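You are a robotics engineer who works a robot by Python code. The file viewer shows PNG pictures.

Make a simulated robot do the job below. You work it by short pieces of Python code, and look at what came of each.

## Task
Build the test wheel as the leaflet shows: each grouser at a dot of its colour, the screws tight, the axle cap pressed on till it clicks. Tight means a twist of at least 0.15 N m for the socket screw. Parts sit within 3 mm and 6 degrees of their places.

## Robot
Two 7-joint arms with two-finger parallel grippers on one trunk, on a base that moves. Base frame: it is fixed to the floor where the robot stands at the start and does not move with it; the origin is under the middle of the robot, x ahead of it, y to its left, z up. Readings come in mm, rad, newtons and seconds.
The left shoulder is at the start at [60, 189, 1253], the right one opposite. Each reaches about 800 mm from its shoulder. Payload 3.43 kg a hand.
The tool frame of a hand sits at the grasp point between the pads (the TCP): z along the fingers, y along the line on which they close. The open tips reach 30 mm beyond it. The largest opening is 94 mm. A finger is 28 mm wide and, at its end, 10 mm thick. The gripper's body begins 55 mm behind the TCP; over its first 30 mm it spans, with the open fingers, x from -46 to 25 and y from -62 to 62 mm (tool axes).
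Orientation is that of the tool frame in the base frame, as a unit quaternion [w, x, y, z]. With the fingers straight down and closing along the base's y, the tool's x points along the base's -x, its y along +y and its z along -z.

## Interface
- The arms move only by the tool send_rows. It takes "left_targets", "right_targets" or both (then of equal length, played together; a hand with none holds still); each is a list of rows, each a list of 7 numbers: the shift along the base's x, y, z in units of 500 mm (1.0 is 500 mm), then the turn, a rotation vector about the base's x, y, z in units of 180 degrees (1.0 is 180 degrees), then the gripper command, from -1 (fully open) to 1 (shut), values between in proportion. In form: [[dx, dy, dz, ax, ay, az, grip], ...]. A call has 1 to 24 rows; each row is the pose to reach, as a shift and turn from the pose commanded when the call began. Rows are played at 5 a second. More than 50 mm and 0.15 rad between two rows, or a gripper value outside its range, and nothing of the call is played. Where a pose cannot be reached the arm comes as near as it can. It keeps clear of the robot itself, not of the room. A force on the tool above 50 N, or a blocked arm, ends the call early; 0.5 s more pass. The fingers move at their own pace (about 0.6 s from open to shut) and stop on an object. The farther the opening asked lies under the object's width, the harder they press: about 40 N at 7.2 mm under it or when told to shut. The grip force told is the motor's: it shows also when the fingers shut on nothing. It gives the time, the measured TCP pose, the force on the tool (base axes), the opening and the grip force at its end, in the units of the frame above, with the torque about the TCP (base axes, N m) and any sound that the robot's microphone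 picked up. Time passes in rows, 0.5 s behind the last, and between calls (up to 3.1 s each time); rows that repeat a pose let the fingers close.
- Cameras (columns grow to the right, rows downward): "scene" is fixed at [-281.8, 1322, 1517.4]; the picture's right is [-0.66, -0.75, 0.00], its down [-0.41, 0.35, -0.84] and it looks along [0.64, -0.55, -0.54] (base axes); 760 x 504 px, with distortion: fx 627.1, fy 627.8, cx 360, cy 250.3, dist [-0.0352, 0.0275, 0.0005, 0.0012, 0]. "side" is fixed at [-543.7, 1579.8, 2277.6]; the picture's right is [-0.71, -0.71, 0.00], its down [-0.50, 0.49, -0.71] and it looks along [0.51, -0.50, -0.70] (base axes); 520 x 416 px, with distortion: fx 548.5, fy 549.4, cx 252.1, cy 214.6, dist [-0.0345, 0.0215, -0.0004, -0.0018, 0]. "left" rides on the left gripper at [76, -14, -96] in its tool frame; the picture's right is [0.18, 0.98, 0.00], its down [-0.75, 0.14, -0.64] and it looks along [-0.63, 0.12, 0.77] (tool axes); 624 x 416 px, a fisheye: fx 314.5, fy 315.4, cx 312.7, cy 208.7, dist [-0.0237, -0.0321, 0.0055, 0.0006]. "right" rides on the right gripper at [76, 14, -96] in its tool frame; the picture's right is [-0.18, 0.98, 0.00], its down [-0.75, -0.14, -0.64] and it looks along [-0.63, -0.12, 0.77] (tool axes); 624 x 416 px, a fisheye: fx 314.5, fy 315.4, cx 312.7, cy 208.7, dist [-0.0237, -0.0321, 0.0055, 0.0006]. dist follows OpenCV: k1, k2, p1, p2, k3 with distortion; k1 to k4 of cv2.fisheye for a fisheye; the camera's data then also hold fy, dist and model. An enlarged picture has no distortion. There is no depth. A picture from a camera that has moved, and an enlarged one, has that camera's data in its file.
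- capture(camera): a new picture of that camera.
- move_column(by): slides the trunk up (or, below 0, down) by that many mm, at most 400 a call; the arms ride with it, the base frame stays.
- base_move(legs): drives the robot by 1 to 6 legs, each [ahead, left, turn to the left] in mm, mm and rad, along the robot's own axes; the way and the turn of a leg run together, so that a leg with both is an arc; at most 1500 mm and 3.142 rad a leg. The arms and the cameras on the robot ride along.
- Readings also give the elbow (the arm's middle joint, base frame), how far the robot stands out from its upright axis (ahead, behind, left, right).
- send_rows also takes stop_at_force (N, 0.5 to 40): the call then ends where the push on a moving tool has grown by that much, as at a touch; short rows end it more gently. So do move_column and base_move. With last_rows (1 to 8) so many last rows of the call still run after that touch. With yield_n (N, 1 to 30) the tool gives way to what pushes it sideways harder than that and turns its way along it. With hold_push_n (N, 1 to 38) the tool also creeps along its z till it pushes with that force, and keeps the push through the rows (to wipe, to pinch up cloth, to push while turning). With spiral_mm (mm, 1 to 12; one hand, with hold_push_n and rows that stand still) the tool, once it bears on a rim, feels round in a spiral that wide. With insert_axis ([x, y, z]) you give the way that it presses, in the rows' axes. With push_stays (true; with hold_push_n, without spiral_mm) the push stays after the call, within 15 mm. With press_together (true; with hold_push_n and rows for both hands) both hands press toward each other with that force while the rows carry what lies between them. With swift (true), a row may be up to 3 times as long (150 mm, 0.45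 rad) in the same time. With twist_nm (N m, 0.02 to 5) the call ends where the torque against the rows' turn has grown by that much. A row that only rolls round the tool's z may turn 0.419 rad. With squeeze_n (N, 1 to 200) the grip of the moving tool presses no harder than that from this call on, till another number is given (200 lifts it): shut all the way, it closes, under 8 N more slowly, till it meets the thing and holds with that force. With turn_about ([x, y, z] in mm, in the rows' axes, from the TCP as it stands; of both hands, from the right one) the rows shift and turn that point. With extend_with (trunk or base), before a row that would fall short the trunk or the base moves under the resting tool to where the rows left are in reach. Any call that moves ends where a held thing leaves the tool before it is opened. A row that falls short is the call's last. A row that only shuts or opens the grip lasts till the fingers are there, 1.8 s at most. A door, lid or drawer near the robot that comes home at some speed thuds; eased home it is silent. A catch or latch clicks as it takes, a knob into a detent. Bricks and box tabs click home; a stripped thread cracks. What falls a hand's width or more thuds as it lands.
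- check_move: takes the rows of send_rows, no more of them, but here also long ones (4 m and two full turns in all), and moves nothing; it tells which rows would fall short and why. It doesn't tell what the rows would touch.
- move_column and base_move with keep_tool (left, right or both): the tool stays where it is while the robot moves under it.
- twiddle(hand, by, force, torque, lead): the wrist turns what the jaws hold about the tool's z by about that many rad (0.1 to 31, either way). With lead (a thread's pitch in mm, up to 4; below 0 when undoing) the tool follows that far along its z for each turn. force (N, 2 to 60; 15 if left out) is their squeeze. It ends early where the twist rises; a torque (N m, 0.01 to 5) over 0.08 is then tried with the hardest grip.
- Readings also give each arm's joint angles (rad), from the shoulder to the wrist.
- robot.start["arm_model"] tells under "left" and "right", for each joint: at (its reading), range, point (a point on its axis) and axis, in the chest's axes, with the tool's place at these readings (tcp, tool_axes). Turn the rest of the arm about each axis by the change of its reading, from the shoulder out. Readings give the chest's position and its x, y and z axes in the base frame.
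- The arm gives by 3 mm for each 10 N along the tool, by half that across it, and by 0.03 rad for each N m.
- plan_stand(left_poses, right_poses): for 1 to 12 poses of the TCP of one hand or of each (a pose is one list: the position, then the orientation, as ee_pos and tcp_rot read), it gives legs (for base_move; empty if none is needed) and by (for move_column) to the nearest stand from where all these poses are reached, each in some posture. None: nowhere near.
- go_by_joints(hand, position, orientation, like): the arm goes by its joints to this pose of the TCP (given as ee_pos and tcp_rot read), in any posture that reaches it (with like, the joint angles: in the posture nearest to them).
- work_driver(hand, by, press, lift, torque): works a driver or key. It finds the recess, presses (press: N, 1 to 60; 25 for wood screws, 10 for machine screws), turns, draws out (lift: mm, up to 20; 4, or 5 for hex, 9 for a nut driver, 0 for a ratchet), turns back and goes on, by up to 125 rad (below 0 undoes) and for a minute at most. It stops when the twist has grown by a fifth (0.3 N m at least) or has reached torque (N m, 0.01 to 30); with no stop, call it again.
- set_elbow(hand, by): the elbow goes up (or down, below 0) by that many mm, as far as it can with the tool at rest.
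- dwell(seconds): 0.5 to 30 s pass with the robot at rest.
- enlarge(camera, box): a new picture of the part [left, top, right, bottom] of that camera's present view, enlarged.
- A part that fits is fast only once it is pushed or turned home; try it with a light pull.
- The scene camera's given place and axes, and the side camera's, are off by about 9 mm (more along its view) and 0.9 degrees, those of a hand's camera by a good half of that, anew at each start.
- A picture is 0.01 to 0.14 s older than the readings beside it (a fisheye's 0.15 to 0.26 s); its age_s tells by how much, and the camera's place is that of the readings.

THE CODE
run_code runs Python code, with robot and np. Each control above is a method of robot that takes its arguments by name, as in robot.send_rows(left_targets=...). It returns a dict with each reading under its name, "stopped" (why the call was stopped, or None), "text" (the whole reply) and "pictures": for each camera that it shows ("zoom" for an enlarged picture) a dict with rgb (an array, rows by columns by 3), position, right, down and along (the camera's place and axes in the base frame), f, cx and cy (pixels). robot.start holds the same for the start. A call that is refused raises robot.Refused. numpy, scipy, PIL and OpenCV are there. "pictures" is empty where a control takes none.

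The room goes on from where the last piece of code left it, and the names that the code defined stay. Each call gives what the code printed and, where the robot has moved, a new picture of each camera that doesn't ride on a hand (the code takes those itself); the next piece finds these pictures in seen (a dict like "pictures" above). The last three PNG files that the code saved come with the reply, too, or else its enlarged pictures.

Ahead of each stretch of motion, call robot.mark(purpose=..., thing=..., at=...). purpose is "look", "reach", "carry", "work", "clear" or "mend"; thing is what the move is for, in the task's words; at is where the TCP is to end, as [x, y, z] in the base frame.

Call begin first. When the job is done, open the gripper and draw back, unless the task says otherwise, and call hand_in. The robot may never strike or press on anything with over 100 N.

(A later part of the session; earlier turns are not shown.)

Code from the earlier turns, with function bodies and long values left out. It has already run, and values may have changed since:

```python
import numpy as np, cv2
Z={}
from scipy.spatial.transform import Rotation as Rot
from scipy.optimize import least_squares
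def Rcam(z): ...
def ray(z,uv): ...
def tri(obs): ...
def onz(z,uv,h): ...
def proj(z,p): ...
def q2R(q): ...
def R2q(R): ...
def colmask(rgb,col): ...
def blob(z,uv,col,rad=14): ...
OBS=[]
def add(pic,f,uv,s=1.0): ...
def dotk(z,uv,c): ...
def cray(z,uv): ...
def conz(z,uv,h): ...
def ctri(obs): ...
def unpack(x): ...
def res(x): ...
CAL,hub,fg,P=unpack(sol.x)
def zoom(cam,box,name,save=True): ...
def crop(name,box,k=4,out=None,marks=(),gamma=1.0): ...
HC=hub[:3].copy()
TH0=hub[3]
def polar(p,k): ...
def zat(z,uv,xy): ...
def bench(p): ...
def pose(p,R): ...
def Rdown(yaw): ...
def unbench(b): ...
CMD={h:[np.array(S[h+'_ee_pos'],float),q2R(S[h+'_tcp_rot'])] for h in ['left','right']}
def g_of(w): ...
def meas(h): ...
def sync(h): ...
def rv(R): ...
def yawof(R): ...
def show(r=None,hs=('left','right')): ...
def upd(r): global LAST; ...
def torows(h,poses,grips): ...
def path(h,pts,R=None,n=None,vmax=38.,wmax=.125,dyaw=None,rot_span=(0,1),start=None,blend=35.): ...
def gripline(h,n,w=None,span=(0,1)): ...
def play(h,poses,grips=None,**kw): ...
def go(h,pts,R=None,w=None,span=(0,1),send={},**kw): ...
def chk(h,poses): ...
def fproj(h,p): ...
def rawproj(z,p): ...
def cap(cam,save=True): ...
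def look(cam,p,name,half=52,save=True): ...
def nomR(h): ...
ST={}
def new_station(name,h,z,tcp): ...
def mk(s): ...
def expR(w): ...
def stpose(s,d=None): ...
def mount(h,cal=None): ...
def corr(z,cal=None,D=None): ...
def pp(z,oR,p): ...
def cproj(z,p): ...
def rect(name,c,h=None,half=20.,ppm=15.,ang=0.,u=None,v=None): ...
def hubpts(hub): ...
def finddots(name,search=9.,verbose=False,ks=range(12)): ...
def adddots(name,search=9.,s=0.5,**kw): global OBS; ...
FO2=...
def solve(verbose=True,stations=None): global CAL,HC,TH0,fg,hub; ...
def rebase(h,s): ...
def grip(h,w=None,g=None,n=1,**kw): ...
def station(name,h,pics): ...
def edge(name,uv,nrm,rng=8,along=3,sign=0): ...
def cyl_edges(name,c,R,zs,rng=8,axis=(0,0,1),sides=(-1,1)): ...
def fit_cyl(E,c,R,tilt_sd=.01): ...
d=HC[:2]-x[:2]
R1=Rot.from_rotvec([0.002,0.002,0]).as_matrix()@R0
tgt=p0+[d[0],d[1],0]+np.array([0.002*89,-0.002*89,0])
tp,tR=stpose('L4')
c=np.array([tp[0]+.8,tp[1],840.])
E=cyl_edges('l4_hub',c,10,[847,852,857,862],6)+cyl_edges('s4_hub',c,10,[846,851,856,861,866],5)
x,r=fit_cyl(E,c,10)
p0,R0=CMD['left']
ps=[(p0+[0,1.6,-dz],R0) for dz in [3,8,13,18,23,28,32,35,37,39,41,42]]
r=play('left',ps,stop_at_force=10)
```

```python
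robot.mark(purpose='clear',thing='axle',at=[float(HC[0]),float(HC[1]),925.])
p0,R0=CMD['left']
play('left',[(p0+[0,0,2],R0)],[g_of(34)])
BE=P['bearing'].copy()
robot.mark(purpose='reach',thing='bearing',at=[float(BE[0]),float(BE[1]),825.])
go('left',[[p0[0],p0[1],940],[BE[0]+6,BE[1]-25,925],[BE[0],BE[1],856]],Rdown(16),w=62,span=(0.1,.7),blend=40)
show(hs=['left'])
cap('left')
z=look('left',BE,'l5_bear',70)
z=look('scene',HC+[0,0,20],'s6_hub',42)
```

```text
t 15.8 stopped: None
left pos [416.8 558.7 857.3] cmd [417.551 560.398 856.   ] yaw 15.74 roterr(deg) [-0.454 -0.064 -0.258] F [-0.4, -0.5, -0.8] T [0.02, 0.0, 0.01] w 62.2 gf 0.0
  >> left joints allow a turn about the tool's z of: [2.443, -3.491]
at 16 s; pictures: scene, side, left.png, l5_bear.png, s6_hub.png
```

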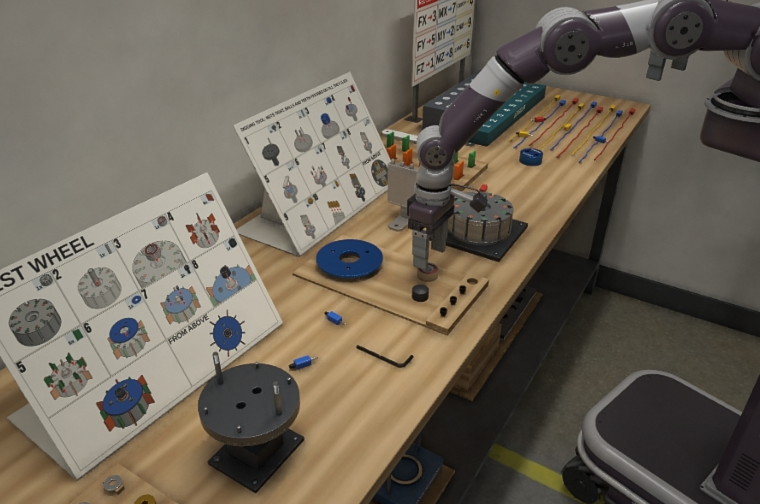

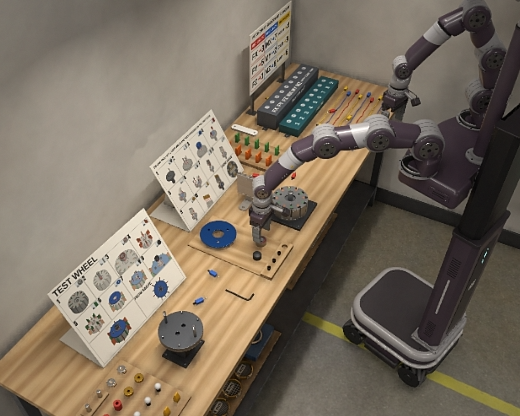

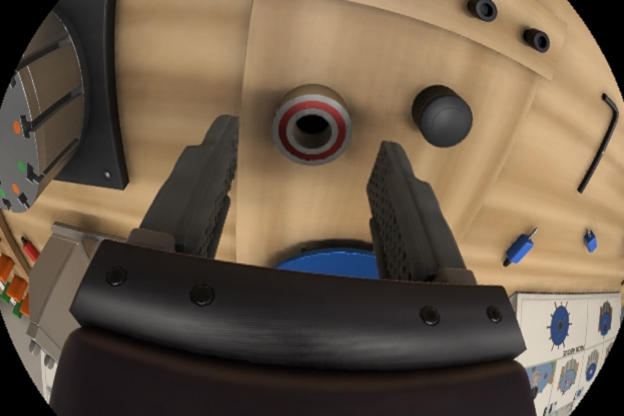

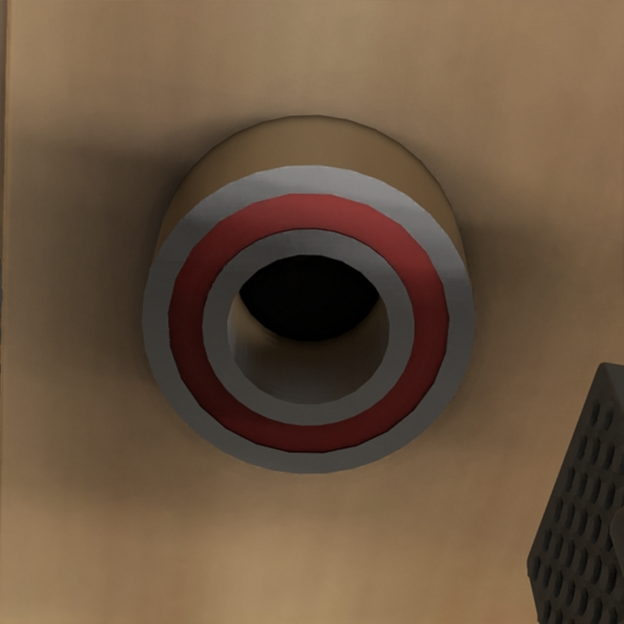

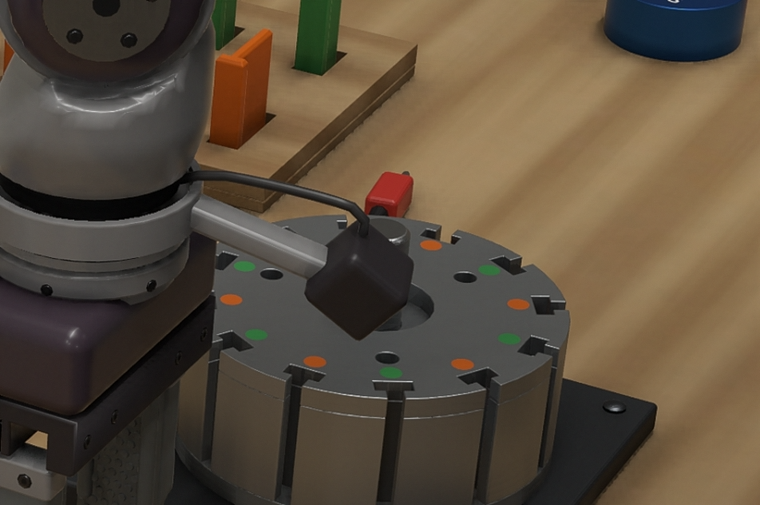

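```python
def circ_edges(name,c,R,rng_mm=1.2,angs=None,sign=0):
    out=[]; H,W=Z[name]['rgb'].shape[:2]
    for a in (np.arange(0,360,7.5) if angs is None else angs):
        e=np.array([np.cos(np.radians(a)),np.sin(np.radians(a)),0]); t=np.array([-e[1],e[0],0])
        q=np.array(c)+R*e; uv=cproj(name,q); tv=cproj(name,q+.1*t)-uv; n=np.array([tv[1],-tv[0]]); n/=np.linalg.norm(n)
        rv_=cproj(name,q+e)-uv
        if n@rv_<0: n=-n
        if not(8<uv[0]<W-8 and 8<uv[1]<H-8): continue
        p,g=edge(name,uv,n,max(2.,rng_mm*(n@rv_)),1,sign); out.append((p,g))
    return out
def fit_circ(name,c,R,rng_mm=1.2,angs=None,sign=0,it=2,fixR=False):
    c=np.array(c,float)
    for i in range(it):
        E=circ_edges(name,c,R,rng_mm if i==0 else min(rng_mm,.7),angs,sign); W=np.array([conz(Z[name],p,c[2]) for p,g in E])
        R0=R
        s=least_squares(lambda x:np.append((np.linalg.norm(W[:,:2]-x[:2],axis=1)-x[2])/.08,(x[2]-R0)/(0.001 if fixR else 5)),[c[0],c[1],R],loss='cauchy')
        c[:2]=s.x[:2]; R=s.x[2]
    return c,R,np.median(np.abs(s.fun))*.08,E
def setobs(pic,f,uv,s):
    global OBS
    OBS=[o for o in OBS if not(o[0]==pic and o[1]==f)]; add(pic,f,uv,s)
look('left',[377,621,800],'l5_cap',60); look('left',P['s2']+[0,20,0],'l5_scr',52); look('left',[430,400,830],'l5_hub',80)
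station('L5','left',['l5_bear','l5_cap','l5_scr','l5_hub'])
for n in ['l5_bear','l1_bear','l_small','s_small','d_small']:
    c0=P['bearing'] if n!='l5_bear' else conz(Z[n],(308,327),P['bearing'][2])
    c,R,e,E=fit_circ(n,c0,17.6,1.5); print(n,c,R,e); setobs(n,'bearing',cproj(n,c),.7)
    for R in [21,13.3,10.3]: print('    ',*fit_circ(n,c,R,.8)[:3])
```

```text
l5_bear [416.703 560.719 802.65 ] 17.71084121258827 0.019109276626878113
     [416.697 560.712 802.65 ] 20.994701434860417 0.021959939332663936
     [416.726 560.724 802.65 ] 13.406090398509102 0.011929601694612657
     [416.72  560.715 802.65 ] 10.238425104427137 0.01118513815449873
l1_bear [417.985 560.564 802.65 ] 17.690664456908888 0.019574522799214122
     [417.953 560.549 802.65 ] 20.93965742931212 0.021483842273646303
     [417.984 560.565 802.65 ] 13.352309653429794 0.011283832868100419
     [417.969 560.554 802.65 ] 10.223764581538573 0.009654018249573681
l_small [418.162 560.45  802.65 ] 17.717817731899597 0.030473933256416785
     [418.039 560.415 802.65 ] 20.940770537185717 0.0187964832348122
     [418.154 560.449 802.65 ] 13.314949733223266 0.02347785628156096
     [418.097 560.456 802.65 ] 10.206101316817204 0.02169103175533138
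s_small [417.574 560.931 802.65 ] 17.38513860951017 0.08219723707937021
     [417.886 560.565 802.65 ] 20.914269132046844 0.0208736513355241
     [417.566 560.936 802.65 ] 13.634265125086522 0.09249092977651507
     [418.007 560.54  802.65 ] 10.216881203639574 0.0898610347022526
d_small [417.753 560.742 802.65 ] 17.48144564905673 0.07610743068499204
     [417.984 560.482 802.65 ] 20.930272863562575 0.030988916151930113
     [417.72  560.706 802.65 ] 13.511762886369947 0.08932580713894112
     [417.963 560.331 802.65 ] 10.170791106471954 0.10743634368202848
at 16 s; pictures: l5_cap.png, l5_scr.png, l5_hub.png
```

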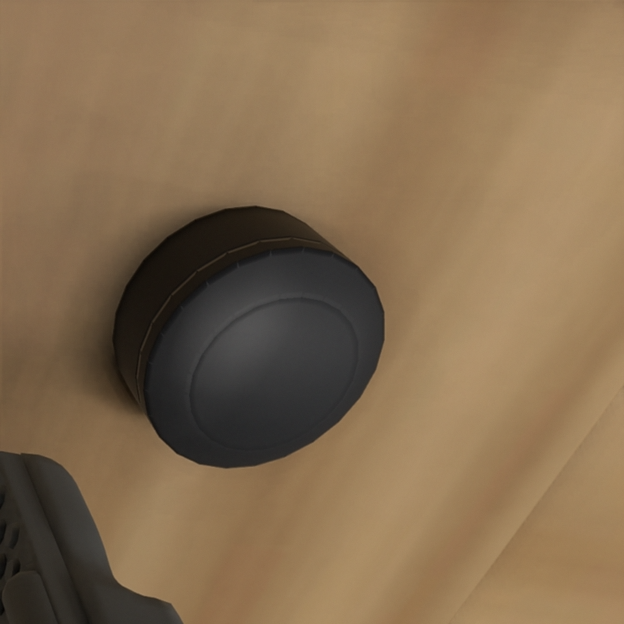

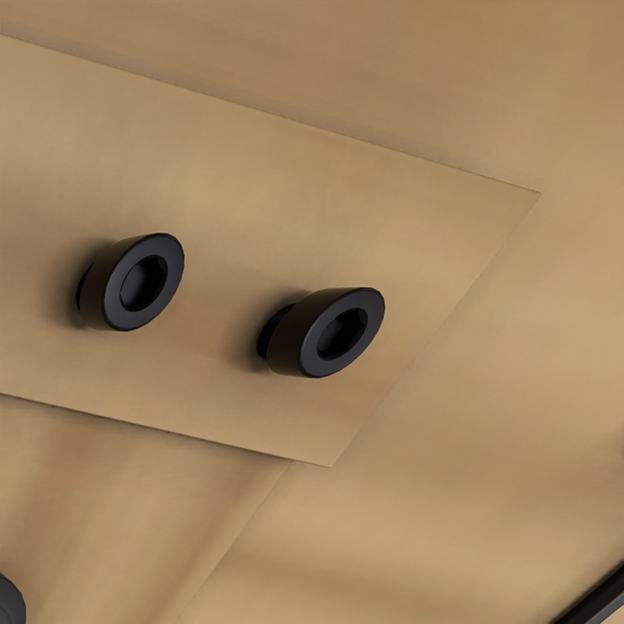

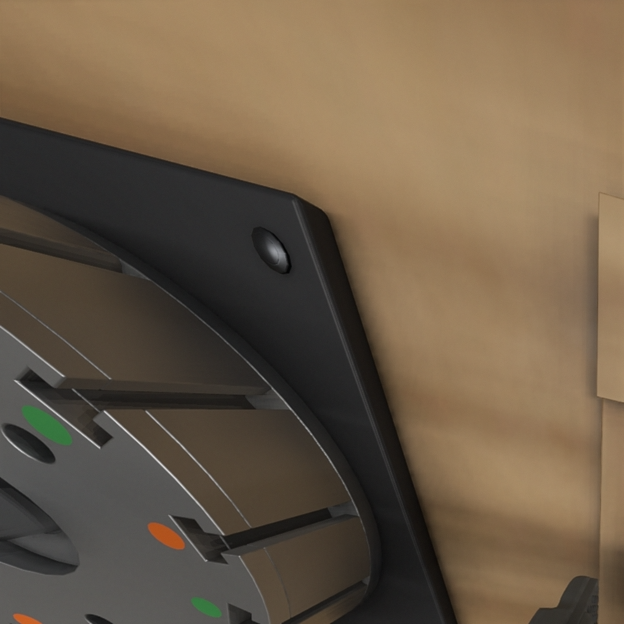

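```python
for n in ['s_small','d_small']:
    c,R,e,E=fit_circ(n,P['bearing'],20.9,.8); setobs(n,'bearing',cproj(n,c),.7)
print(adddots('l5_hub',5))
for f,uv,s in [('s2',(143,283),2),('s3',(341,334),2),('c1',(541,193),1.5),('c3',(331,467),1.5)]: setobs('l5_scr',f,uv,s)
setobs('l5_hub','c2',(599,193),1.5)
FO2+=[('l5_bear','L5',62.1,(1,1),(601,363),4.),('l5_bear','L5',62.1,(-1,1),(527,567),5.)]
solve()
tp,tR=stpose('L5'); BE=P['bearing'].copy(); print('bearing',BE,'in tool',tR.T@(BE-tp),np.degrees(rv(tR@Rdown(16).T)))
rebase('left','L5')
go('left',[[BE[0],BE[1],BE[2]-8+30]],Rdown(16),w=54,vmax=14)
show(hs=['left'])
z=look('left',BE,'l6_bear',80); station('L6','left',['l6_bear'])
c,R,e,E=fit_circ('l6_bear',BE,17.7,2.5,it=3); tp,tR=stpose('L6'); print(c,R,e,'in tool',tR.T@(c-tp))
```

```text
3
scene [ -2.407   9.94    0.527  -2.539 -13.995   1.422] +- [1.8 1.4 1.9 1.  1.4 1.1]
side [ 2.399 -2.61   0.209  7.571  3.966 -0.356] +- [3.8 3.4 3.2 1.6 1.9 1.5]
left [ 2.574  1.804  5.98  -4.929 -0.727  0.88 ] +- [0.2 0.4 1.  1.3 1.3 1.3]
right [-4.104 -8.43   1.755 -1.132 -6.454 -3.462] +- [0.4 0.5 1.1 2.  2.1 1.9]
hub [464.028 350.715 848.828 -13.337  51.987  40.986] +- [0.66 0.35 1.01 0.08 0.07 0.17] fg [13.8    0.808 29.911] cost 98.4 of 370
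L1 [336.49  516.452 925.124] [ 0.39   0.052  0.624 -0.497  0.858  0.369]
L3 [462.821 353.436 946.928] [-1.779  0.536  0.528  0.496  2.226  0.039]
L4 [463.685 349.548 925.534] [ 1.185  0.048 -1.266 -1.24  -1.105  1.073]
L5 [417.834 558.423 857.028] [ 1.034 -0.277 -0.272 -0.008 -0.018  1.786]
  outlier ('s_lhand', 'finger', array([-3.688, -1.373]))
bearing [417.525 560.338 802.88 ] in tool [-0.284  2.357 54.131] [-0.454 -0.065 -0.156]
t 17.1 stopped: None
left pos [418.3 561.8 825.4] cmd [417.525 560.338 824.88 ] yaw 15.87 roterr(deg) [ 0.016 -0.114 -0.129] F [-0.7, 0.5, 0.2] T [0.02, 0.03, 0.01] w 54.0 gf 0.1
  >> left joints allow a turn about the tool's z of: [2.443, -3.491]
[419.523 561.686 802.88 ] 17.75438576234004 0.017196305409463264 in tool [-1.101 -0.438 22.522]
at 17 s; pictures: scene, side, l6_bear.png
```

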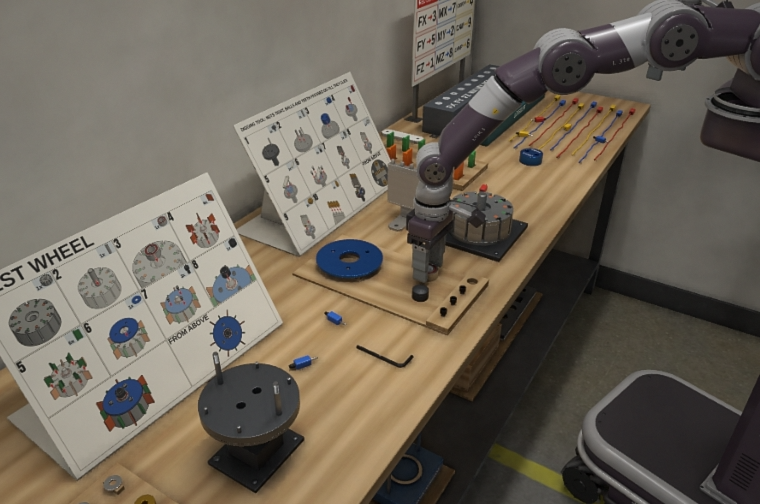

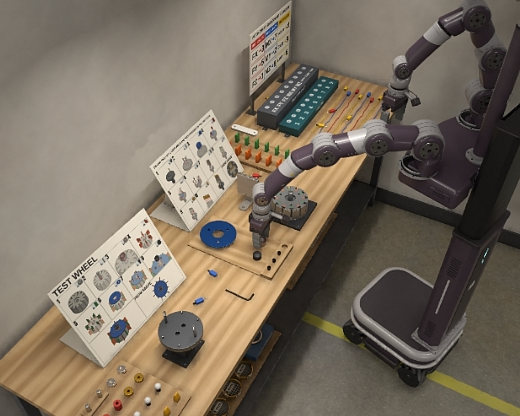

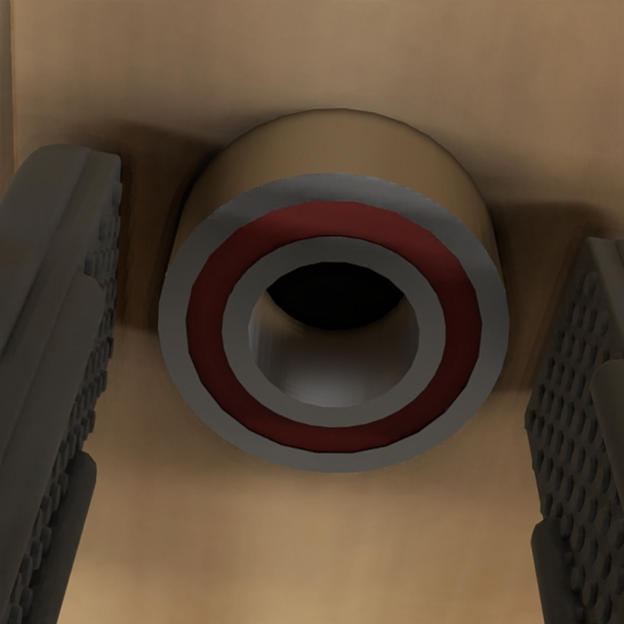

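```python
grip('left',g=1.0)
show(hs=['left'])
robot.mark(purpose='carry',thing='bearing',at=[float(HC[0]),float(HC[1]),881.])
p0=CMD['left'][0]; off=Rdown(16)@np.array([-0.8,0,0])
T=HC-off
go('left',[[p0[0],p0[1],880],[T[0]-18,T[1]+85,945],[T[0],T[1],945],[T[0],T[1],924]],Rdown(16),blend=35,vmax=32)
show(hs=['left'])
z=look('left',HC+[0,0,20],'l7_hub',115)
z=look('left',HC+[0,0,45],'l7_c',65)
z=look('scene',HC+[0,0,20],'s7_hub',42)
station('L7','left',['l7_hub','l7_c']); print(adddots('l7_hub',6))
```

```text
t 18.0 stopped: None
left pos [418.7 562.7 824.5] cmd [417.525 560.338 824.88 ] yaw 15.74 roterr(deg) [-0.129  0.097 -0.258] F [0.4, 0.7, -0.3] T [-0.01, 0.0, -0.01] w 41.0 gf 40.3
  >> left joints allow a turn about the tool's z of: [2.443, -3.491]
t 20.9 stopped: None
left pos [463.8 352.8 923.7] cmd [463.259 350.495 924.   ] yaw 15.87 roterr(deg) [-0.114 -0.016 -0.129] F [0.3, 0.5, -0.8] T [0.0, 0.02, 0.01] w 41.0 gf 40.2
  >> left joints allow a turn about the tool's z of: [2.793, -2.967]
7
at 21 s; pictures: scene, side, l7_hub.png, l7_c.png, s7_hub.png
```

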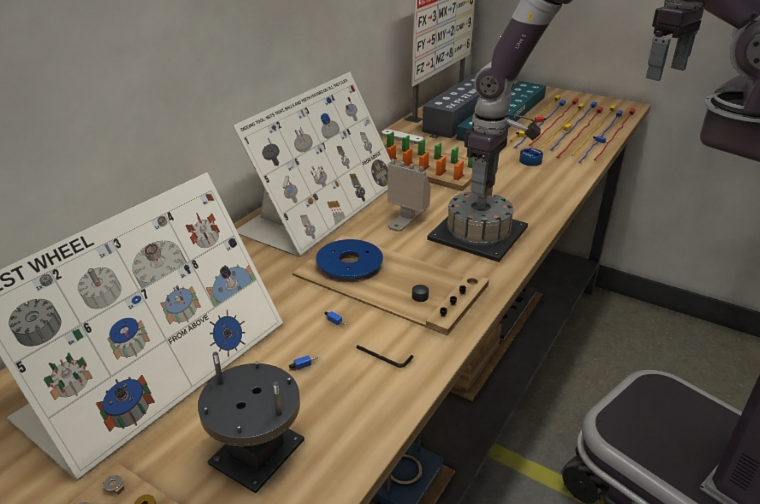

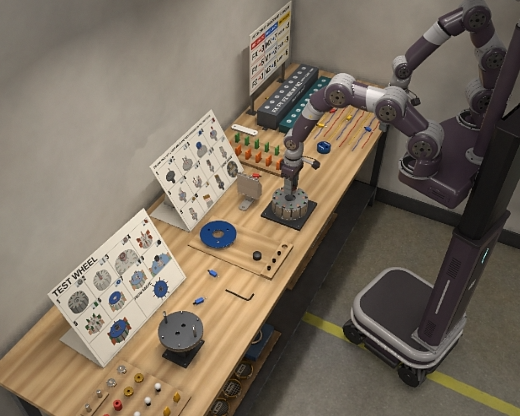

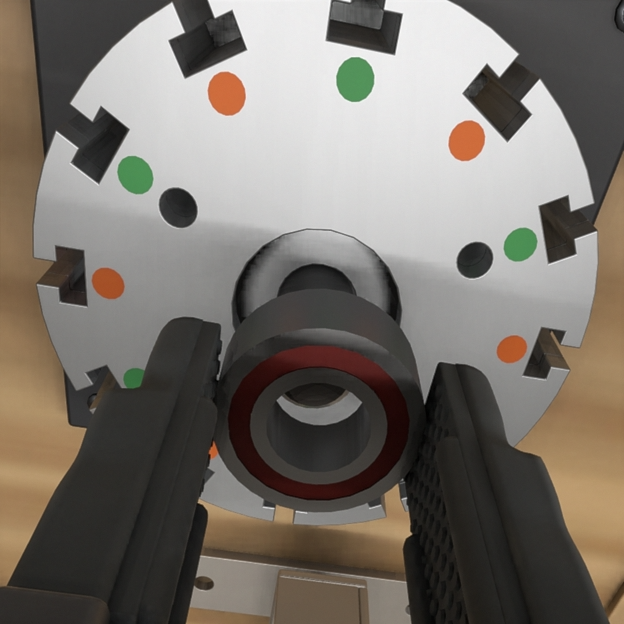

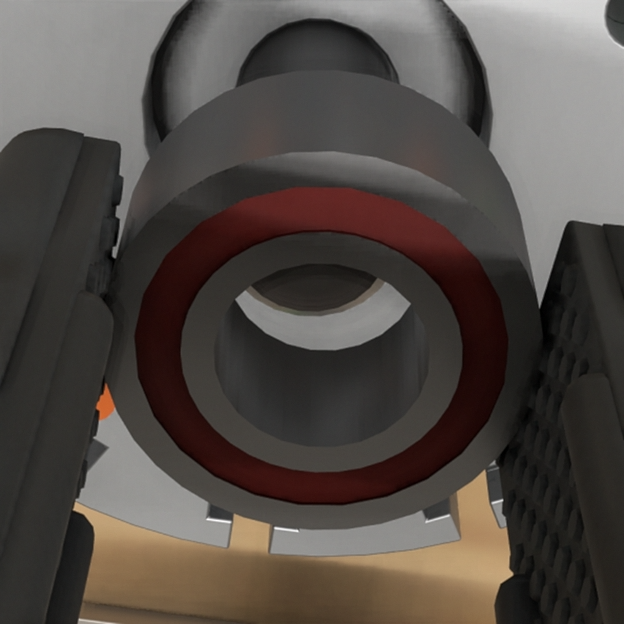

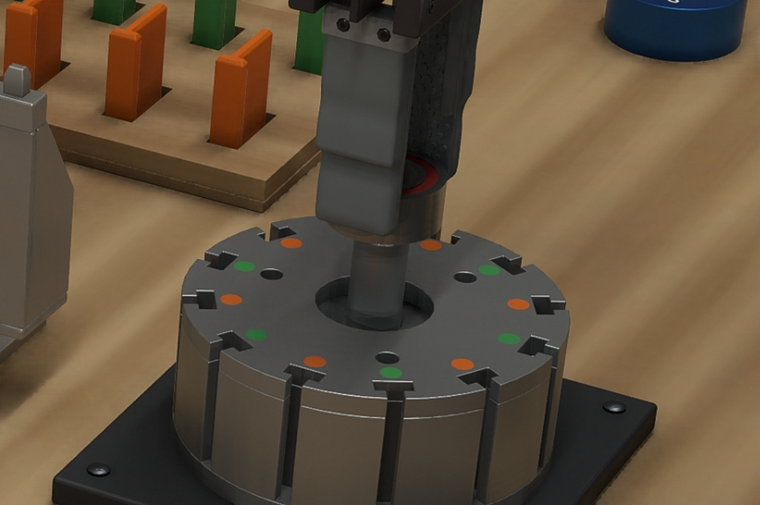

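```python
del ST['L6']; del Z['l6_bear']['st']
solve(False)
tp,tR=stpose('L7'); print(tp,'cmd',CMD['left'][0],np.degrees(rv(tR@Rdown(16).T)),HC)
c0=tp+tR@np.array([-.8,0,22.2])
for dz in [-1,0,1]:
    c,R,e,E=fit_circ('l7_c',c0+[0,0,dz],17.7,1.5,it=3); print(c,R,e,c-HC,tR.T@(c-tp))
    c,R,e,E=fit_circ('l7_c',c0+[0,0,dz],13.35,1.5,it=3); print('   ',c,R,e,c-HC)
E=cyl_edges('s7_hub',HC,10,[850,855,860,865],4); x,r=fit_cyl(E,HC+[0,0,25],10); print('axle',x,r)
```

```text
[462.945 351.921 923.275] cmd [463.259 350.495 924.   ] [-0.073  0.003 -0.143] [464.126 350.726 848.719]
[464.37  352.4   900.075] 17.917124936229207 0.021485989900924096 [ 0.244  1.674 51.356] [-1.511  0.099 23.2  ]
    [464.39  352.413 900.075] 13.571499041098939 0.01622416600365284 [ 0.264  1.687 51.356]
[463.792 352.139 901.075] 17.762909887849688 0.02056574489051144 [-0.334  1.414 52.356] [-0.883  0.006 22.2  ]
    [463.811 352.153 901.075] 13.45490629593795 0.01602999592610388 [-0.315  1.427 52.356]
[463.214 351.88  902.075] 17.60880232730823 0.020950112324086945 [-0.912  1.154 53.356] [-0.256 -0.087 21.2  ]
    [463.233 351.893 902.075] 13.33808878466512 0.01568096538445296 [-0.893  1.167 53.356]
axle [470.213 342.459   0.002   0.001   9.98 ] [-0.038  0.04  -0.096  0.01   0.136 -0.018  0.026 -0.032]
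at 21 s; pictures: none, as the robot has not moved
```

```python
rebase('left','L7'); p0,R0=CMD['left']
ps=[(p0+[0.4,-1.0,-dz],R0) for dz in [2,4,6.5,10,15,20,25,30,33,36,39,42,44,46,47]]
r=play('left',ps,stop_at_force=14)
show(hs=['left'])
z=look('scene',HC+[0,0,20],'s8_hub',42)
z=look('left',HC+[0,0,10],'l8_hub',125)
```

```text
t 24.1 stopped: None
left pos [463.9 351.7 879.8] cmd [463.345 350.921 876.275] yaw 15.74 roterr(deg) [ 0.202 -0.1   -0.115] F [0.5, 1.9, 4.8] T [0.07, 0.06, -0.01] w 41.0 gf 40.7
  >> left joints allow a turn about the tool's z of: [2.793, -2.967]
at 24 s; pictures: scene, side, s8_hub.png, l8_hub.png
```

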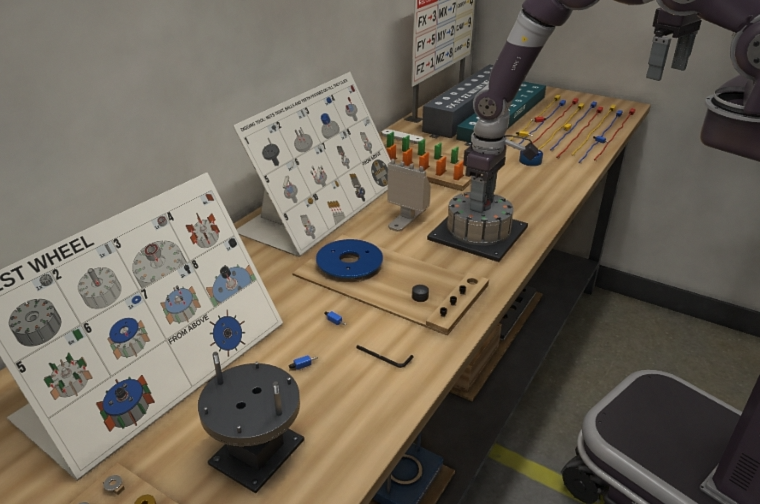

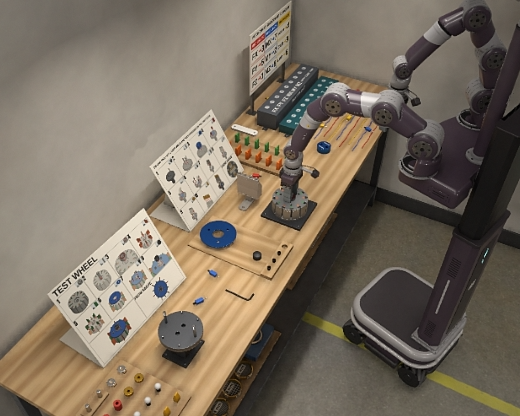

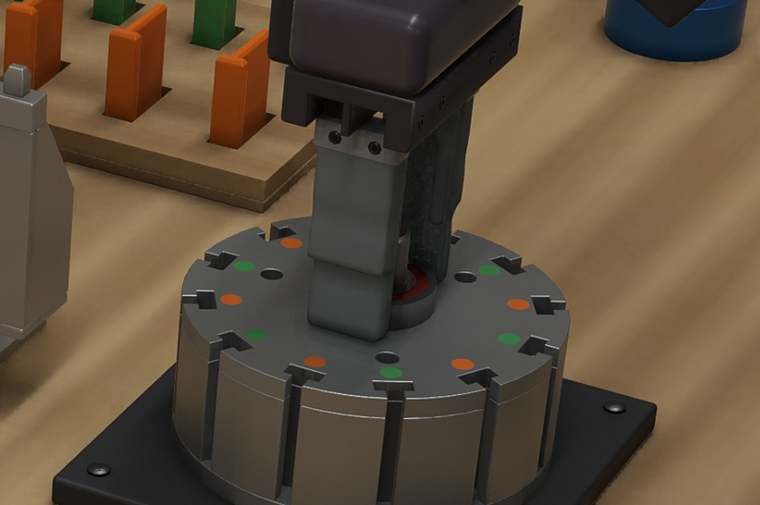

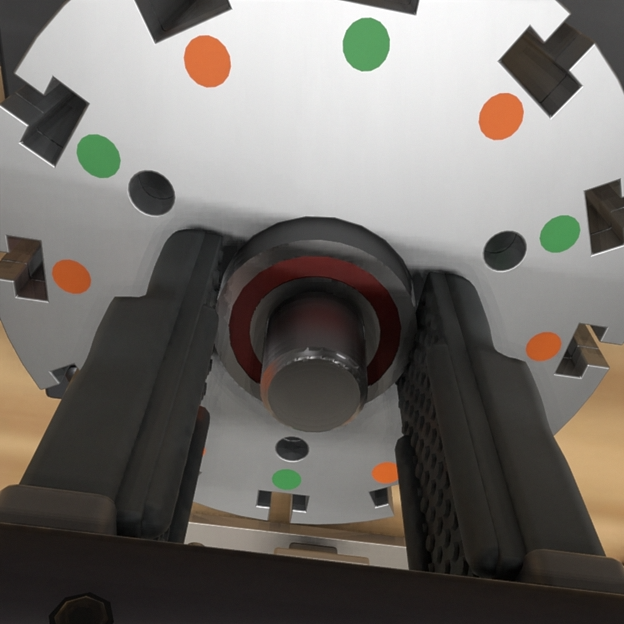

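```python
station('L8','left',['l8_hub']); print(adddots('l8_hub',6)); solve(False)
print('hub',hub)
for dz in [9,10,11]:
    print(dz,*fit_circ('l8_hub',HC+[0,0,dz],17.72,1.5,angs=np.arange(80,310,7.5))[:3])
AM=robot.start['arm_model']
def fk(h,q):
    m=AM[h]; R=np.eye(3); t=np.zeros(3); pts=[]
    for i in range(7):
        a=np.array(m['axis'][i]); a=a/np.linalg.norm(a); c=np.array(m['point'][i]); pts.append(R@c+t)
        Ri=Rot.from_rotvec(a*(q[i]-m['at'][i])).as_matrix(); t=t+R@(c-Ri@c); R=R@Ri
    return R@np.array(m['tcp'])+t,R@np.array(m['tool_axes']).T,pts
def ik(h,p,R,base,q0=None):
    """base=(x,y,heading deg,chest z)"""
    B=Rot.from_euler('z',base[2],degrees=True).as_matrix(); pl=B.T@(np.array(p)-[base[0],base[1],base[3]]); Rl=B.T@R
    m=AM[h]; lo,hi=np.array(m['range']).T; s=1 if h=='left' else -1
    if q0 is None:
        d=pl[:2]-np.array(m['point'][0][:2]); a=np.arctan2(d[1],d[0]); y=np.radians(yawof(Rl))
        q0=[s*a,.6,.4,1.5,0,.5,s*((y-a+np.pi)%(2*np.pi)-np.pi)]
    q0=np.clip(q0,lo+1e-3,hi-1e-3)
    def f(q):
        a,b,_=fk(h,q); return np.concatenate([a-pl,rv(b@Rl.T)*300,[(q[2]-.4)*.05]])
    r=least_squares(f,q0,bounds=(lo,hi)); return r.x,np.linalg.norm(r.fun[:6])
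def slot_tcp(k,r=86.3,z=None):
    a=np.radians(TH0+30*k); return np.array([HC[0]+r*np.cos(a),HC[1]+r*np.sin(a),z]),Rdown(TH0+30*k)
print('hub in bench',bench(HC))
for by in [-110,-140]:
  for cz in [1153]:
    b=unbench([195,by,0]); base=(b[0],b[1],106.4,cz); print('base',base)
    for bx in [693,893,943]:
        for yy in [-99,-13]:
            for zz in [839,930]:
                q,e=ik('right',unbench([bx,yy,zz]),Rdown(-73.6),base); print(bx,yy,zz,q.round(2),round(e,1))
    for k in range(12):
        q,e=ik('right',*slot_tcp(k,z=854),base); q2,e2=ik('right',*slot_tcp(k,z=950),base); print(k,q.round(2),round(e,1),round(e2,1))
zoom('scene',[375,150,445,240],'s_bucket'); zoom('side',[225,165,275,220],'d_bucket')
```

```text
8
hub [464.152 350.807 848.758 -13.32   51.99   40.99 ]
9 [464.346 350.521 857.758] 17.76385534526715 0.030819478283891755
10 [463.765 350.258 858.758] 17.609633557604276 0.03083748018127075
11 [463.184 349.993 859.758] 17.45501698041555 0.029875852203247177
hub in bench [544.315 205.485 848.758]
base (np.float64(218.12378528802762), np.float64(-50.467953115045425), 106.4, 1153)
693 -99 839 [ 1.73  0.71  0.4   1.97 -0.    0.05  1.42] 0.0
693 -99 930 [ 1.73  0.4   0.4   2.05 -0.    0.29  1.41] 0.0
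693 -13 839 [ 1.45  0.71  0.4   1.98 -0.01  0.05  1.7 ] 0.0
693 -13 930 [ 1.45  0.4   0.4   2.06 -0.    0.29  1.69] 0.0
893 -99 839 [ 1.67  1.05  0.4   0.94 -0.    0.75  1.48] 0.0
893 -99 930 [ 1.67  0.83  0.4   1.03 -0.    0.88  1.48] 0.0
893 -13 839 [ 1.5   1.04  0.4   0.95 -0.    0.75  1.64] 0.0
893 -13 930 [ 1.5   0.83  0.4   1.03 -0.    0.88  1.64] 0.0
943 -99 839 [ 1.66  1.38  0.05  0.75 -0.    0.96  1.48] 0.0
943 -99 930 [ 1.66  1.25 -0.21  1.12 -0.    0.96  1.48] 9.0
943 -13 839 [ 1.5   1.36  0.09  0.73 -0.    0.96  1.64] 0.0
943 -13 930 [ 1.5   1.25 -0.21  1.12 -0.    0.96  1.64] 8.5
0 [ 0.83  0.66  0.4   1.97 -0.01  0.1   1.27] 0.0 0.0
1 [ 0.76  0.7   0.4   1.81 -0.01  0.23  0.81] 0.0 0.0
2 [ 0.66  0.73  0.4   1.7  -0.    0.31  0.38] 0.0 0.0
3 [ 0.55  0.75  0.4   1.66 -0.    0.33 -0.02] 0.0 0.0
4 [ 0.43  0.73  0.4   1.71 -0.01  0.3  -0.43] 0.0 0.0
5 [ 0.34  0.7   0.4   1.83 -0.01  0.21 -0.86] 0.0 0.0
6 [ 0.27  0.66  0.4   2.   -0.02  0.08 -1.31] 0.0 0.0
7 [ 0.28  0.48  0.65  2.02 -2.86  0.01  1.01] 0.0 0.0
8 [ 0.38  0.64  0.4   2.31  0.01 -0.2  -2.48] 0.0 0.0
9 [ 0.57  0.15  1.09  1.92  0.09 -0.02  3.  ] 0.0 1.9
10 [ 0.75  0.64  0.4   2.29  0.01 -0.19  2.38] 0.0 0.0
11 [ 0.84  0.52  0.59  2.03 -1.23  0.    3.  ] 0.0 0.0
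base (np.float64(226.5940289933139), np.float64(-79.24737235124715), 106.4, 1153)
693 -99 839 [ 1.63  0.71  0.4   1.99 -0.01  0.04  1.52] 0.0
693 -99 930 [ 1.63  0.4   0.4   2.06 -0.    0.28  1.51] 0.0
693 -13 839 [ 1.35  0.71  0.4   1.96 -0.01  0.07  1.8 ] 0.0
693 -13 930 [ 1.35  0.41  0.4   2.03 -0.    0.3   1.79] 0.0
893 -99 839 [ 1.61  1.04  0.4   0.96 -0.    0.74  1.53] 0.0
893 -99 930 [ 1.61  0.82  0.4   1.04 -0.    0.87  1.53] 0.0
893 -13 839 [ 1.44  1.05  0.4   0.92 -0.    0.76  1.7 ] 0.0
893 -13 930 [ 1.44  0.84  0.4   1.01 -0.    0.89  1.7 ] 0.0
943 -99 839 [ 1.6   1.34  0.12  0.71 -0.    0.96  1.54] 0.0
943 -99 930 [ 1.6   1.25 -0.21  1.13 -0.    0.96  1.54] 7.9
943 -13 839 [ 1.45  1.44 -0.07  0.81 -0.    0.96  1.69] 0.0
943 -13 930 [ 1.45  1.25 -0.21  1.12 -0.    0.96  1.69] 10.1
0 [ 0.77  0.68  0.4   1.89 -0.01  0.17  1.33] 0.0 0.0
1 [ 0.71  0.73  0.4   1.71 -0.    0.3   0.86] 0.0 0.0
2 [ 0.62  0.77  0.4   1.59 -0.    0.38  0.43] 0.0 0.0
3 [ 0.51  0.79  0.4   1.54 -0.    0.41  0.01] 0.0 0.0
4 [ 0.4   0.77  0.4   1.58 -0.    0.39 -0.4 ] 0.0 0.0
5 [ 0.31  0.73  0.4   1.71 -0.01  0.3  -0.83] 0.0 0.0
6 [ 0.25  0.69  0.4   1.88 -0.01  0.18 -1.29] 0.0 0.0
7 [ 0.25  0.65  0.4   2.06 -0.05  0.03 -1.78] 0.0 0.0
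8 [ 0.33  0.41  0.75  1.98 -2.86  0.01  0.43] 0.0 0.0
9 [ 0.5   0.3   0.9   1.94 -2.86  0.01 -0.26] 0.0 3.3
10 [ 0.67  0.39  0.79  1.97 -0.54  0.    3.  ] 0.0 0.0
11 [ 0.76  0.65  0.4   2.07 -0.05  0.03  1.9 ] 0.0 0.0
at 24 s; pictures: s_bucket.png, d_bucket.png
```

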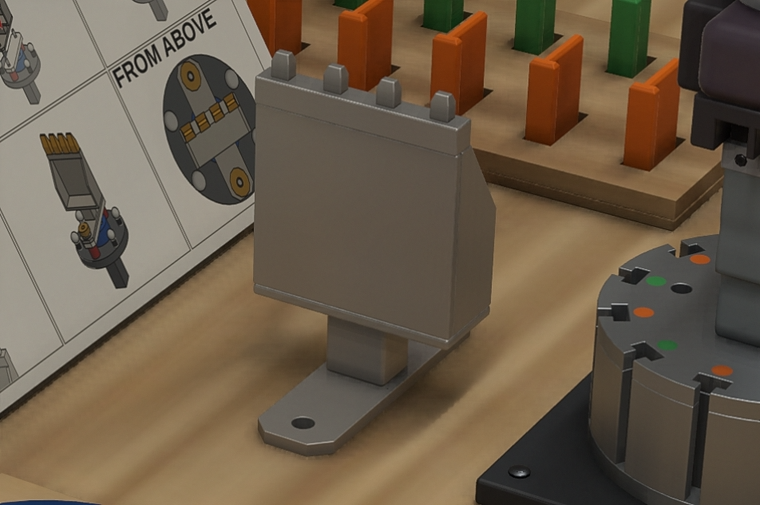

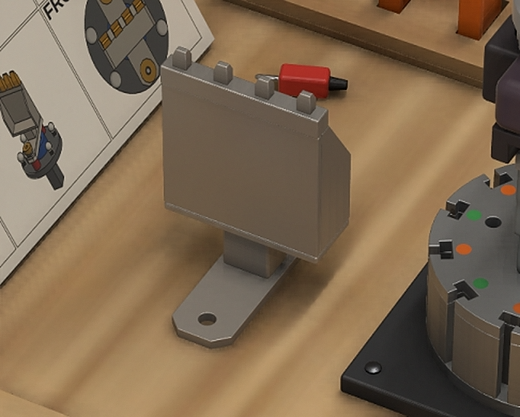

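```python
for bxs in [185,195,205]:
  for cz in [1120,1153,1180,1210,1253]:
    b=unbench([bxs,-115,0]); base=(b[0],b[1],106.4,cz)
    print(bxs,cz,[(round(ik('right',unbench([943,yy,zz]),Rdown(-73.6),base)[1],1)) for yy in [-99,-13] for zz in [839,870,905]])
for n,a,b in [('bucket tooth near',(444,95),(306,95)),('tooth far',(283,54),(181,50)),('lip near',(470,120),(328,110)),('body',(496,208),(351,155))]:
    p,e=ctri([('s_bucket',a),('d_bucket',b)]); print(n,bench(p),e)
z=seen['scene']; z['cam']='scene'
def undist(z,uv):
    K=np.array([[z['f'],0,z['cx']],[0,z['fy'],z['cy']],[0,0,1]]); p=cv2.undistortPoints(np.array([[uv]],float),K,np.array(z['dist']))[0,0]
    return (p[0]*z['f']+z['cx'],p[1]*z['f']+z['cy'])
zs=seen['scene']; zd=seen['side']; zd['cam']='side'
for n,a,b in [('leaf2 top far',(352,72),(212,109)),('leaf2 top near',(234,125),(149,166)),('leaf2 foot near',(299,254),(189,232)),('leaf1 top far',(208,173),(144,208)),('leaf1 foot far',(283,320),(188,276))]:
    p,e=ctri([(zs,undist(zs,a)),(zd,undist(zd,b))]); print(n,bench(p),e)
print('leaf2 foot far',bench(conz(Z['d_rack'],(143,327),783)))
# base outline
for uv in [(516,285),(508,150),(494,180),(510,340),(470,333)]:
    print(uv,[conz(Z['l_base'],uv,h).round(0) for h in [70,150,200]])
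Z['d_base']['cam']='side'
crop('l_base',(400,0,600,380),2,gamma=.6); crop('d_base',(150,150,400,370),3,gamma=.6)
```

```text
185 1120 [np.float64(6.5), np.float64(10.1), np.float64(16.1), np.float64(6.4), np.float64(10.1), np.float64(16.1)]
185 1153 [np.float64(4.4), np.float64(6.3), np.float64(10.4), np.float64(4.4), np.float64(6.2), np.float64(10.4)]
185 1180 [np.float64(4.4), np.float64(4.6), np.float64(7.1), np.float64(4.3), np.float64(4.5), np.float64(7.0)]
185 1210 [np.float64(6.1), np.float64(4.3), np.float64(4.8), np.float64(6.1), np.float64(4.3), np.float64(4.7)]
185 1253 [np.float64(12.6), np.float64(7.5), np.float64(4.6), np.float64(12.5), np.float64(7.4), np.float64(4.5)]
195 1120 [np.float64(0.2), np.float64(4.1), np.float64(10.3), np.float64(0.1), np.float64(4.0), np.float64(10.3)]
195 1153 [np.float64(0.0), np.float64(0.0), np.float64(4.4), np.float64(0.0), np.float64(0.0), np.float64(4.4)]
195 1180 [np.float64(0.0), np.float64(0.0), np.float64(0.8), np.float64(0.0), np.float64(0.0), np.float64(0.8)]
195 1210 [np.float64(0.0), np.float64(0.0), np.float64(0.0), np.float64(0.0), np.float64(0.0), np.float64(0.0)]
195 1253 [np.float64(5.2), np.float64(0.3), np.float64(0.0), np.float64(5.1), np.float64(0.3), np.float64(0.0)]
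205 1120 [np.float64(0.0), np.float64(0.0), np.float64(4.6), np.float64(0.0), np.float64(0.0), np.float64(4.6)]
205 1153 [np.float64(0.0), np.float64(0.0), np.float64(0.0), np.float64(0.0), np.float64(0.0), np.float64(0.0)]
205 1180 [np.float64(0.0), np.float64(0.0), np.float64(0.0), np.float64(0.0), np.float64(0.0), np.float64(0.0)]
205 1210 [np.float64(0.0), np.float64(0.0), np.float64(0.0), np.float64(0.0), np.float64(0.0), np.float64(0.0)]
205 1253 [np.float64(0.0), np.float64(0.0), np.float64(0.0), np.float64(0.0), np.float64(0.0), np.float64(0.0)]
bucket tooth near [675.478 241.881 923.767] [0.037 0.037]
tooth far [749.034 239.862 922.473] [0.021 0.021]
lip near [666.574 235.441 912.742] [0.291 0.291]
body [665.697 210.29  863.909] [0.178 0.178]
leaf2 top far [ 971.027   70.135 1040.818] [0.846 0.846]
leaf2 top near [ 976.206  491.75  1041.025] [1.23 1.23]
leaf2 foot near [819.115 504.978 792.298] [1.553 1.553]
leaf1 top far [ 861.37   678.681 1040.19 ] [0.336 0.336]
leaf1 foot far [706.27  690.595 792.845] [2.641 2.641]
leaf2 foot far [820.323  80.281 783.   ]
(516, 285) [array([148., 205.,  70.]), array([145., 227., 150.]), array([143., 240., 200.])]
(508, 150) [array([ 16., 201.,  70.]), array([ 22., 223., 150.]), array([ 25., 237., 200.])]
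(494, 180) [array([ 47., 181.,  70.]), array([ 50., 205., 150.]), array([ 53., 219., 200.])]
(510, 340) [array([214., 193.,  70.]), array([206., 216., 150.]), array([201., 230., 200.])]
(470, 333) [array([216., 136.,  70.]), array([208., 162., 150.]), array([203., 178., 200.])]
at 24 s; pictures: l_base_c.png, d_base_c.png
```

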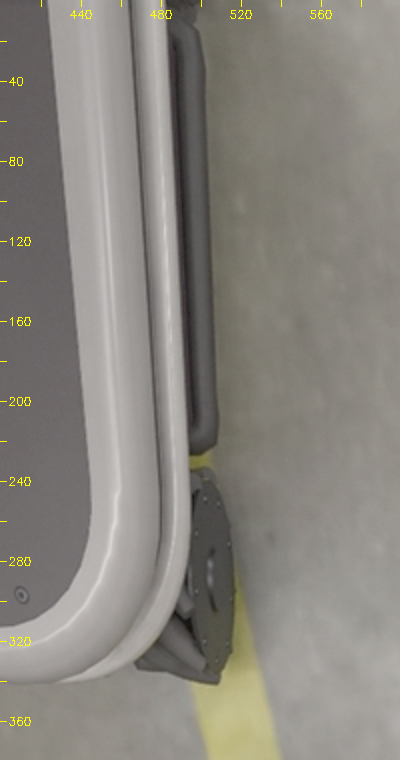

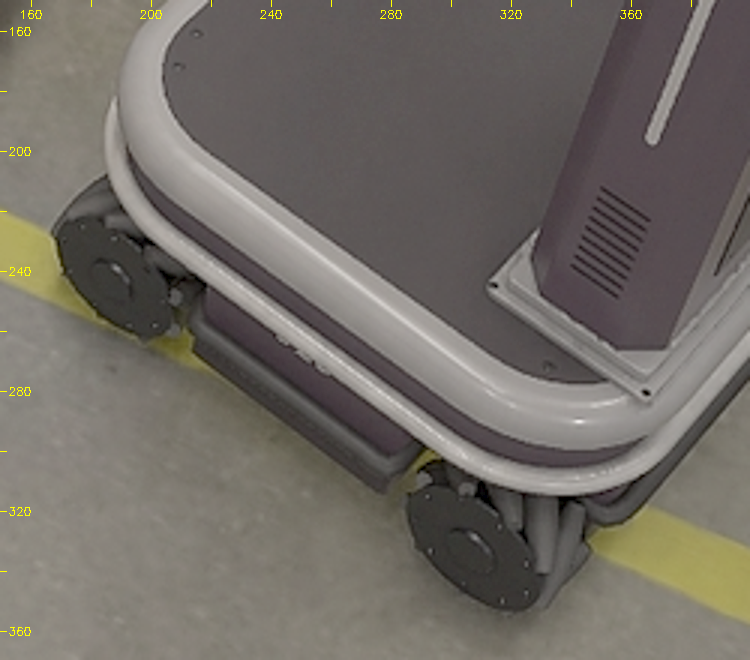

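```python
robot.mark(purpose='clear',thing='bearing',at=[270.,290.,1130.])
p0,R0=CMD['left']
play('left',[(p0+[0,0,3],R0)],[g_of(56)])
ps=path('left',[[p0[0],p0[1],990],[270,290,1130]],Rdown(16),blend=60); print(chk('left',ps))
go('left',[[p0[0],p0[1],990],[270,290,1130]],Rdown(16),blend=60)
show()
z=look('scene',HC+[0,0,20],'s9_hub',42)
cap('left')
```

```text
every row is in reach
t 27.7 stopped: None
left pos [ 271.6  290.5 1131.9] cmd [ 270.  290. 1130.] yaw 15.74 roterr(deg) [ 0.129 -0.097 -0.258] F [0.2, -0.2, -0.1] T [0.02, -0.01, -0.05] w 55.9 gf 0.1
right pos [ 286.3    9.4 1143. ] cmd [ 285.1   10.5 1142.1] yaw 0.11 roterr(deg) [-0.     0.115 -0.   ] F [0.4, 0.7, 0.6] T [0.03, -0.01, -0.02] w 94.1 gf 0.1
  >> left joints allow a turn about the tool's z of: [2.793, -3.142]
at 28 s; pictures: scene, side, s9_hub.png, left.png
```

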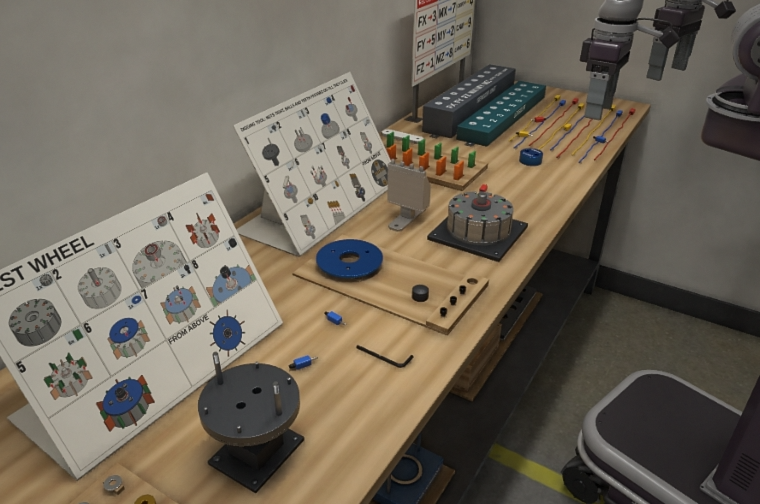

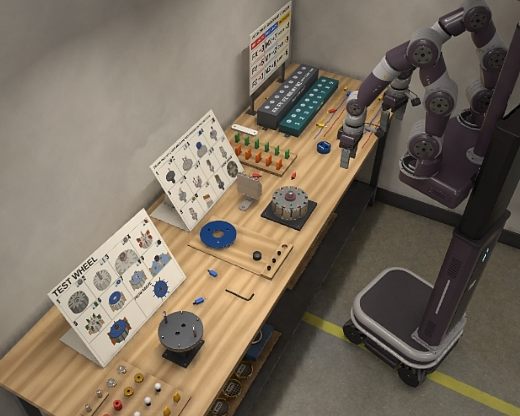

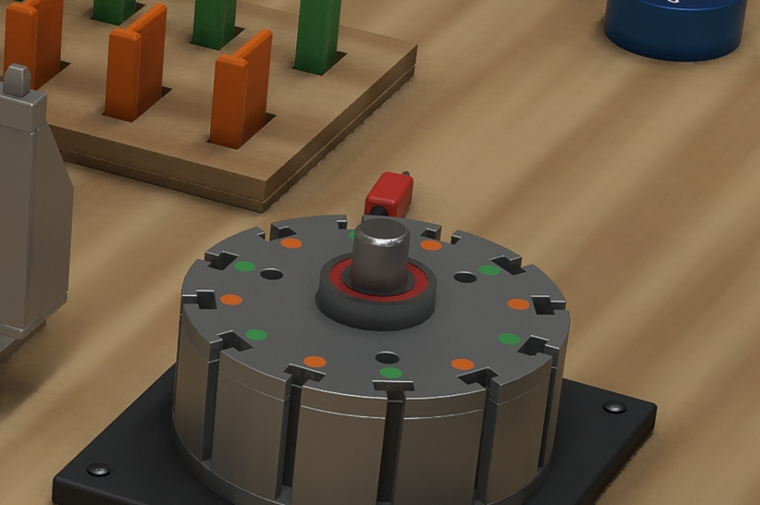

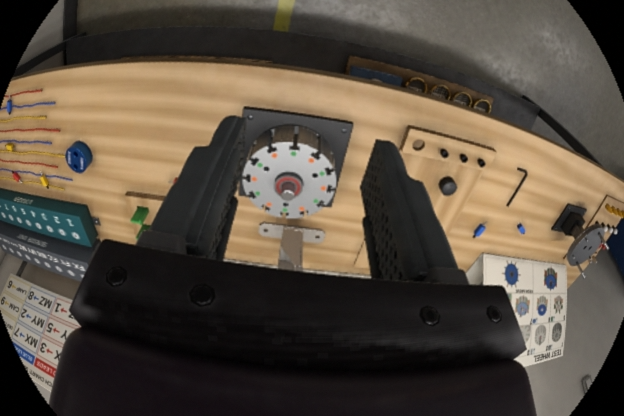

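```python
look('left',HC,'l9_hub',56); station('L9','left',['l9_hub']); print(adddots('l9_hub',6)); solve(False)
for dz in [9,10,11]: print('bearing',dz,*fit_circ('l9_hub',HC+[0,0,dz],17.7,1.5,angs=np.arange(90,310,7.5))[:3],*fit_circ('s9_hub',HC+[0,0,dz],17.7,1.,angs=np.arange(50,220,7.5),fixR=True)[:3])
print('axle top',ctri([('s9_hub',(383,230)),('l9_hub',(313,378))]),HC)
z=zoom('left',[170,0,400,90],'l9_shelf'); z['st']='L9'
look('side',HC,'d9_hub',36)
```

```text
12
bearing 9 [464.561 350.592 857.843] 17.724813118405134 0.021648241744845365 [464.658 349.411 857.843] 17.700012589109527 0.024496590199170498
bearing 10 [463.851 350.347 858.843] 17.677153534317863 0.02052540871343922 [463.518 350.796 858.843] 17.69994533397917 0.03477116750809195
bearing 11 [463.142 350.1   859.843] 17.627461200835082 0.02307949974673562 [462.647 352.145 859.843] 17.699980701218642 0.02304168656349148
axle top (array([464.41 , 349.512, 877.339]), array([0.205, 0.205])) [464.167 350.842 848.843]
at 28 s; pictures: l9_hub.png, l9_shelf.png, d9_hub.png
```

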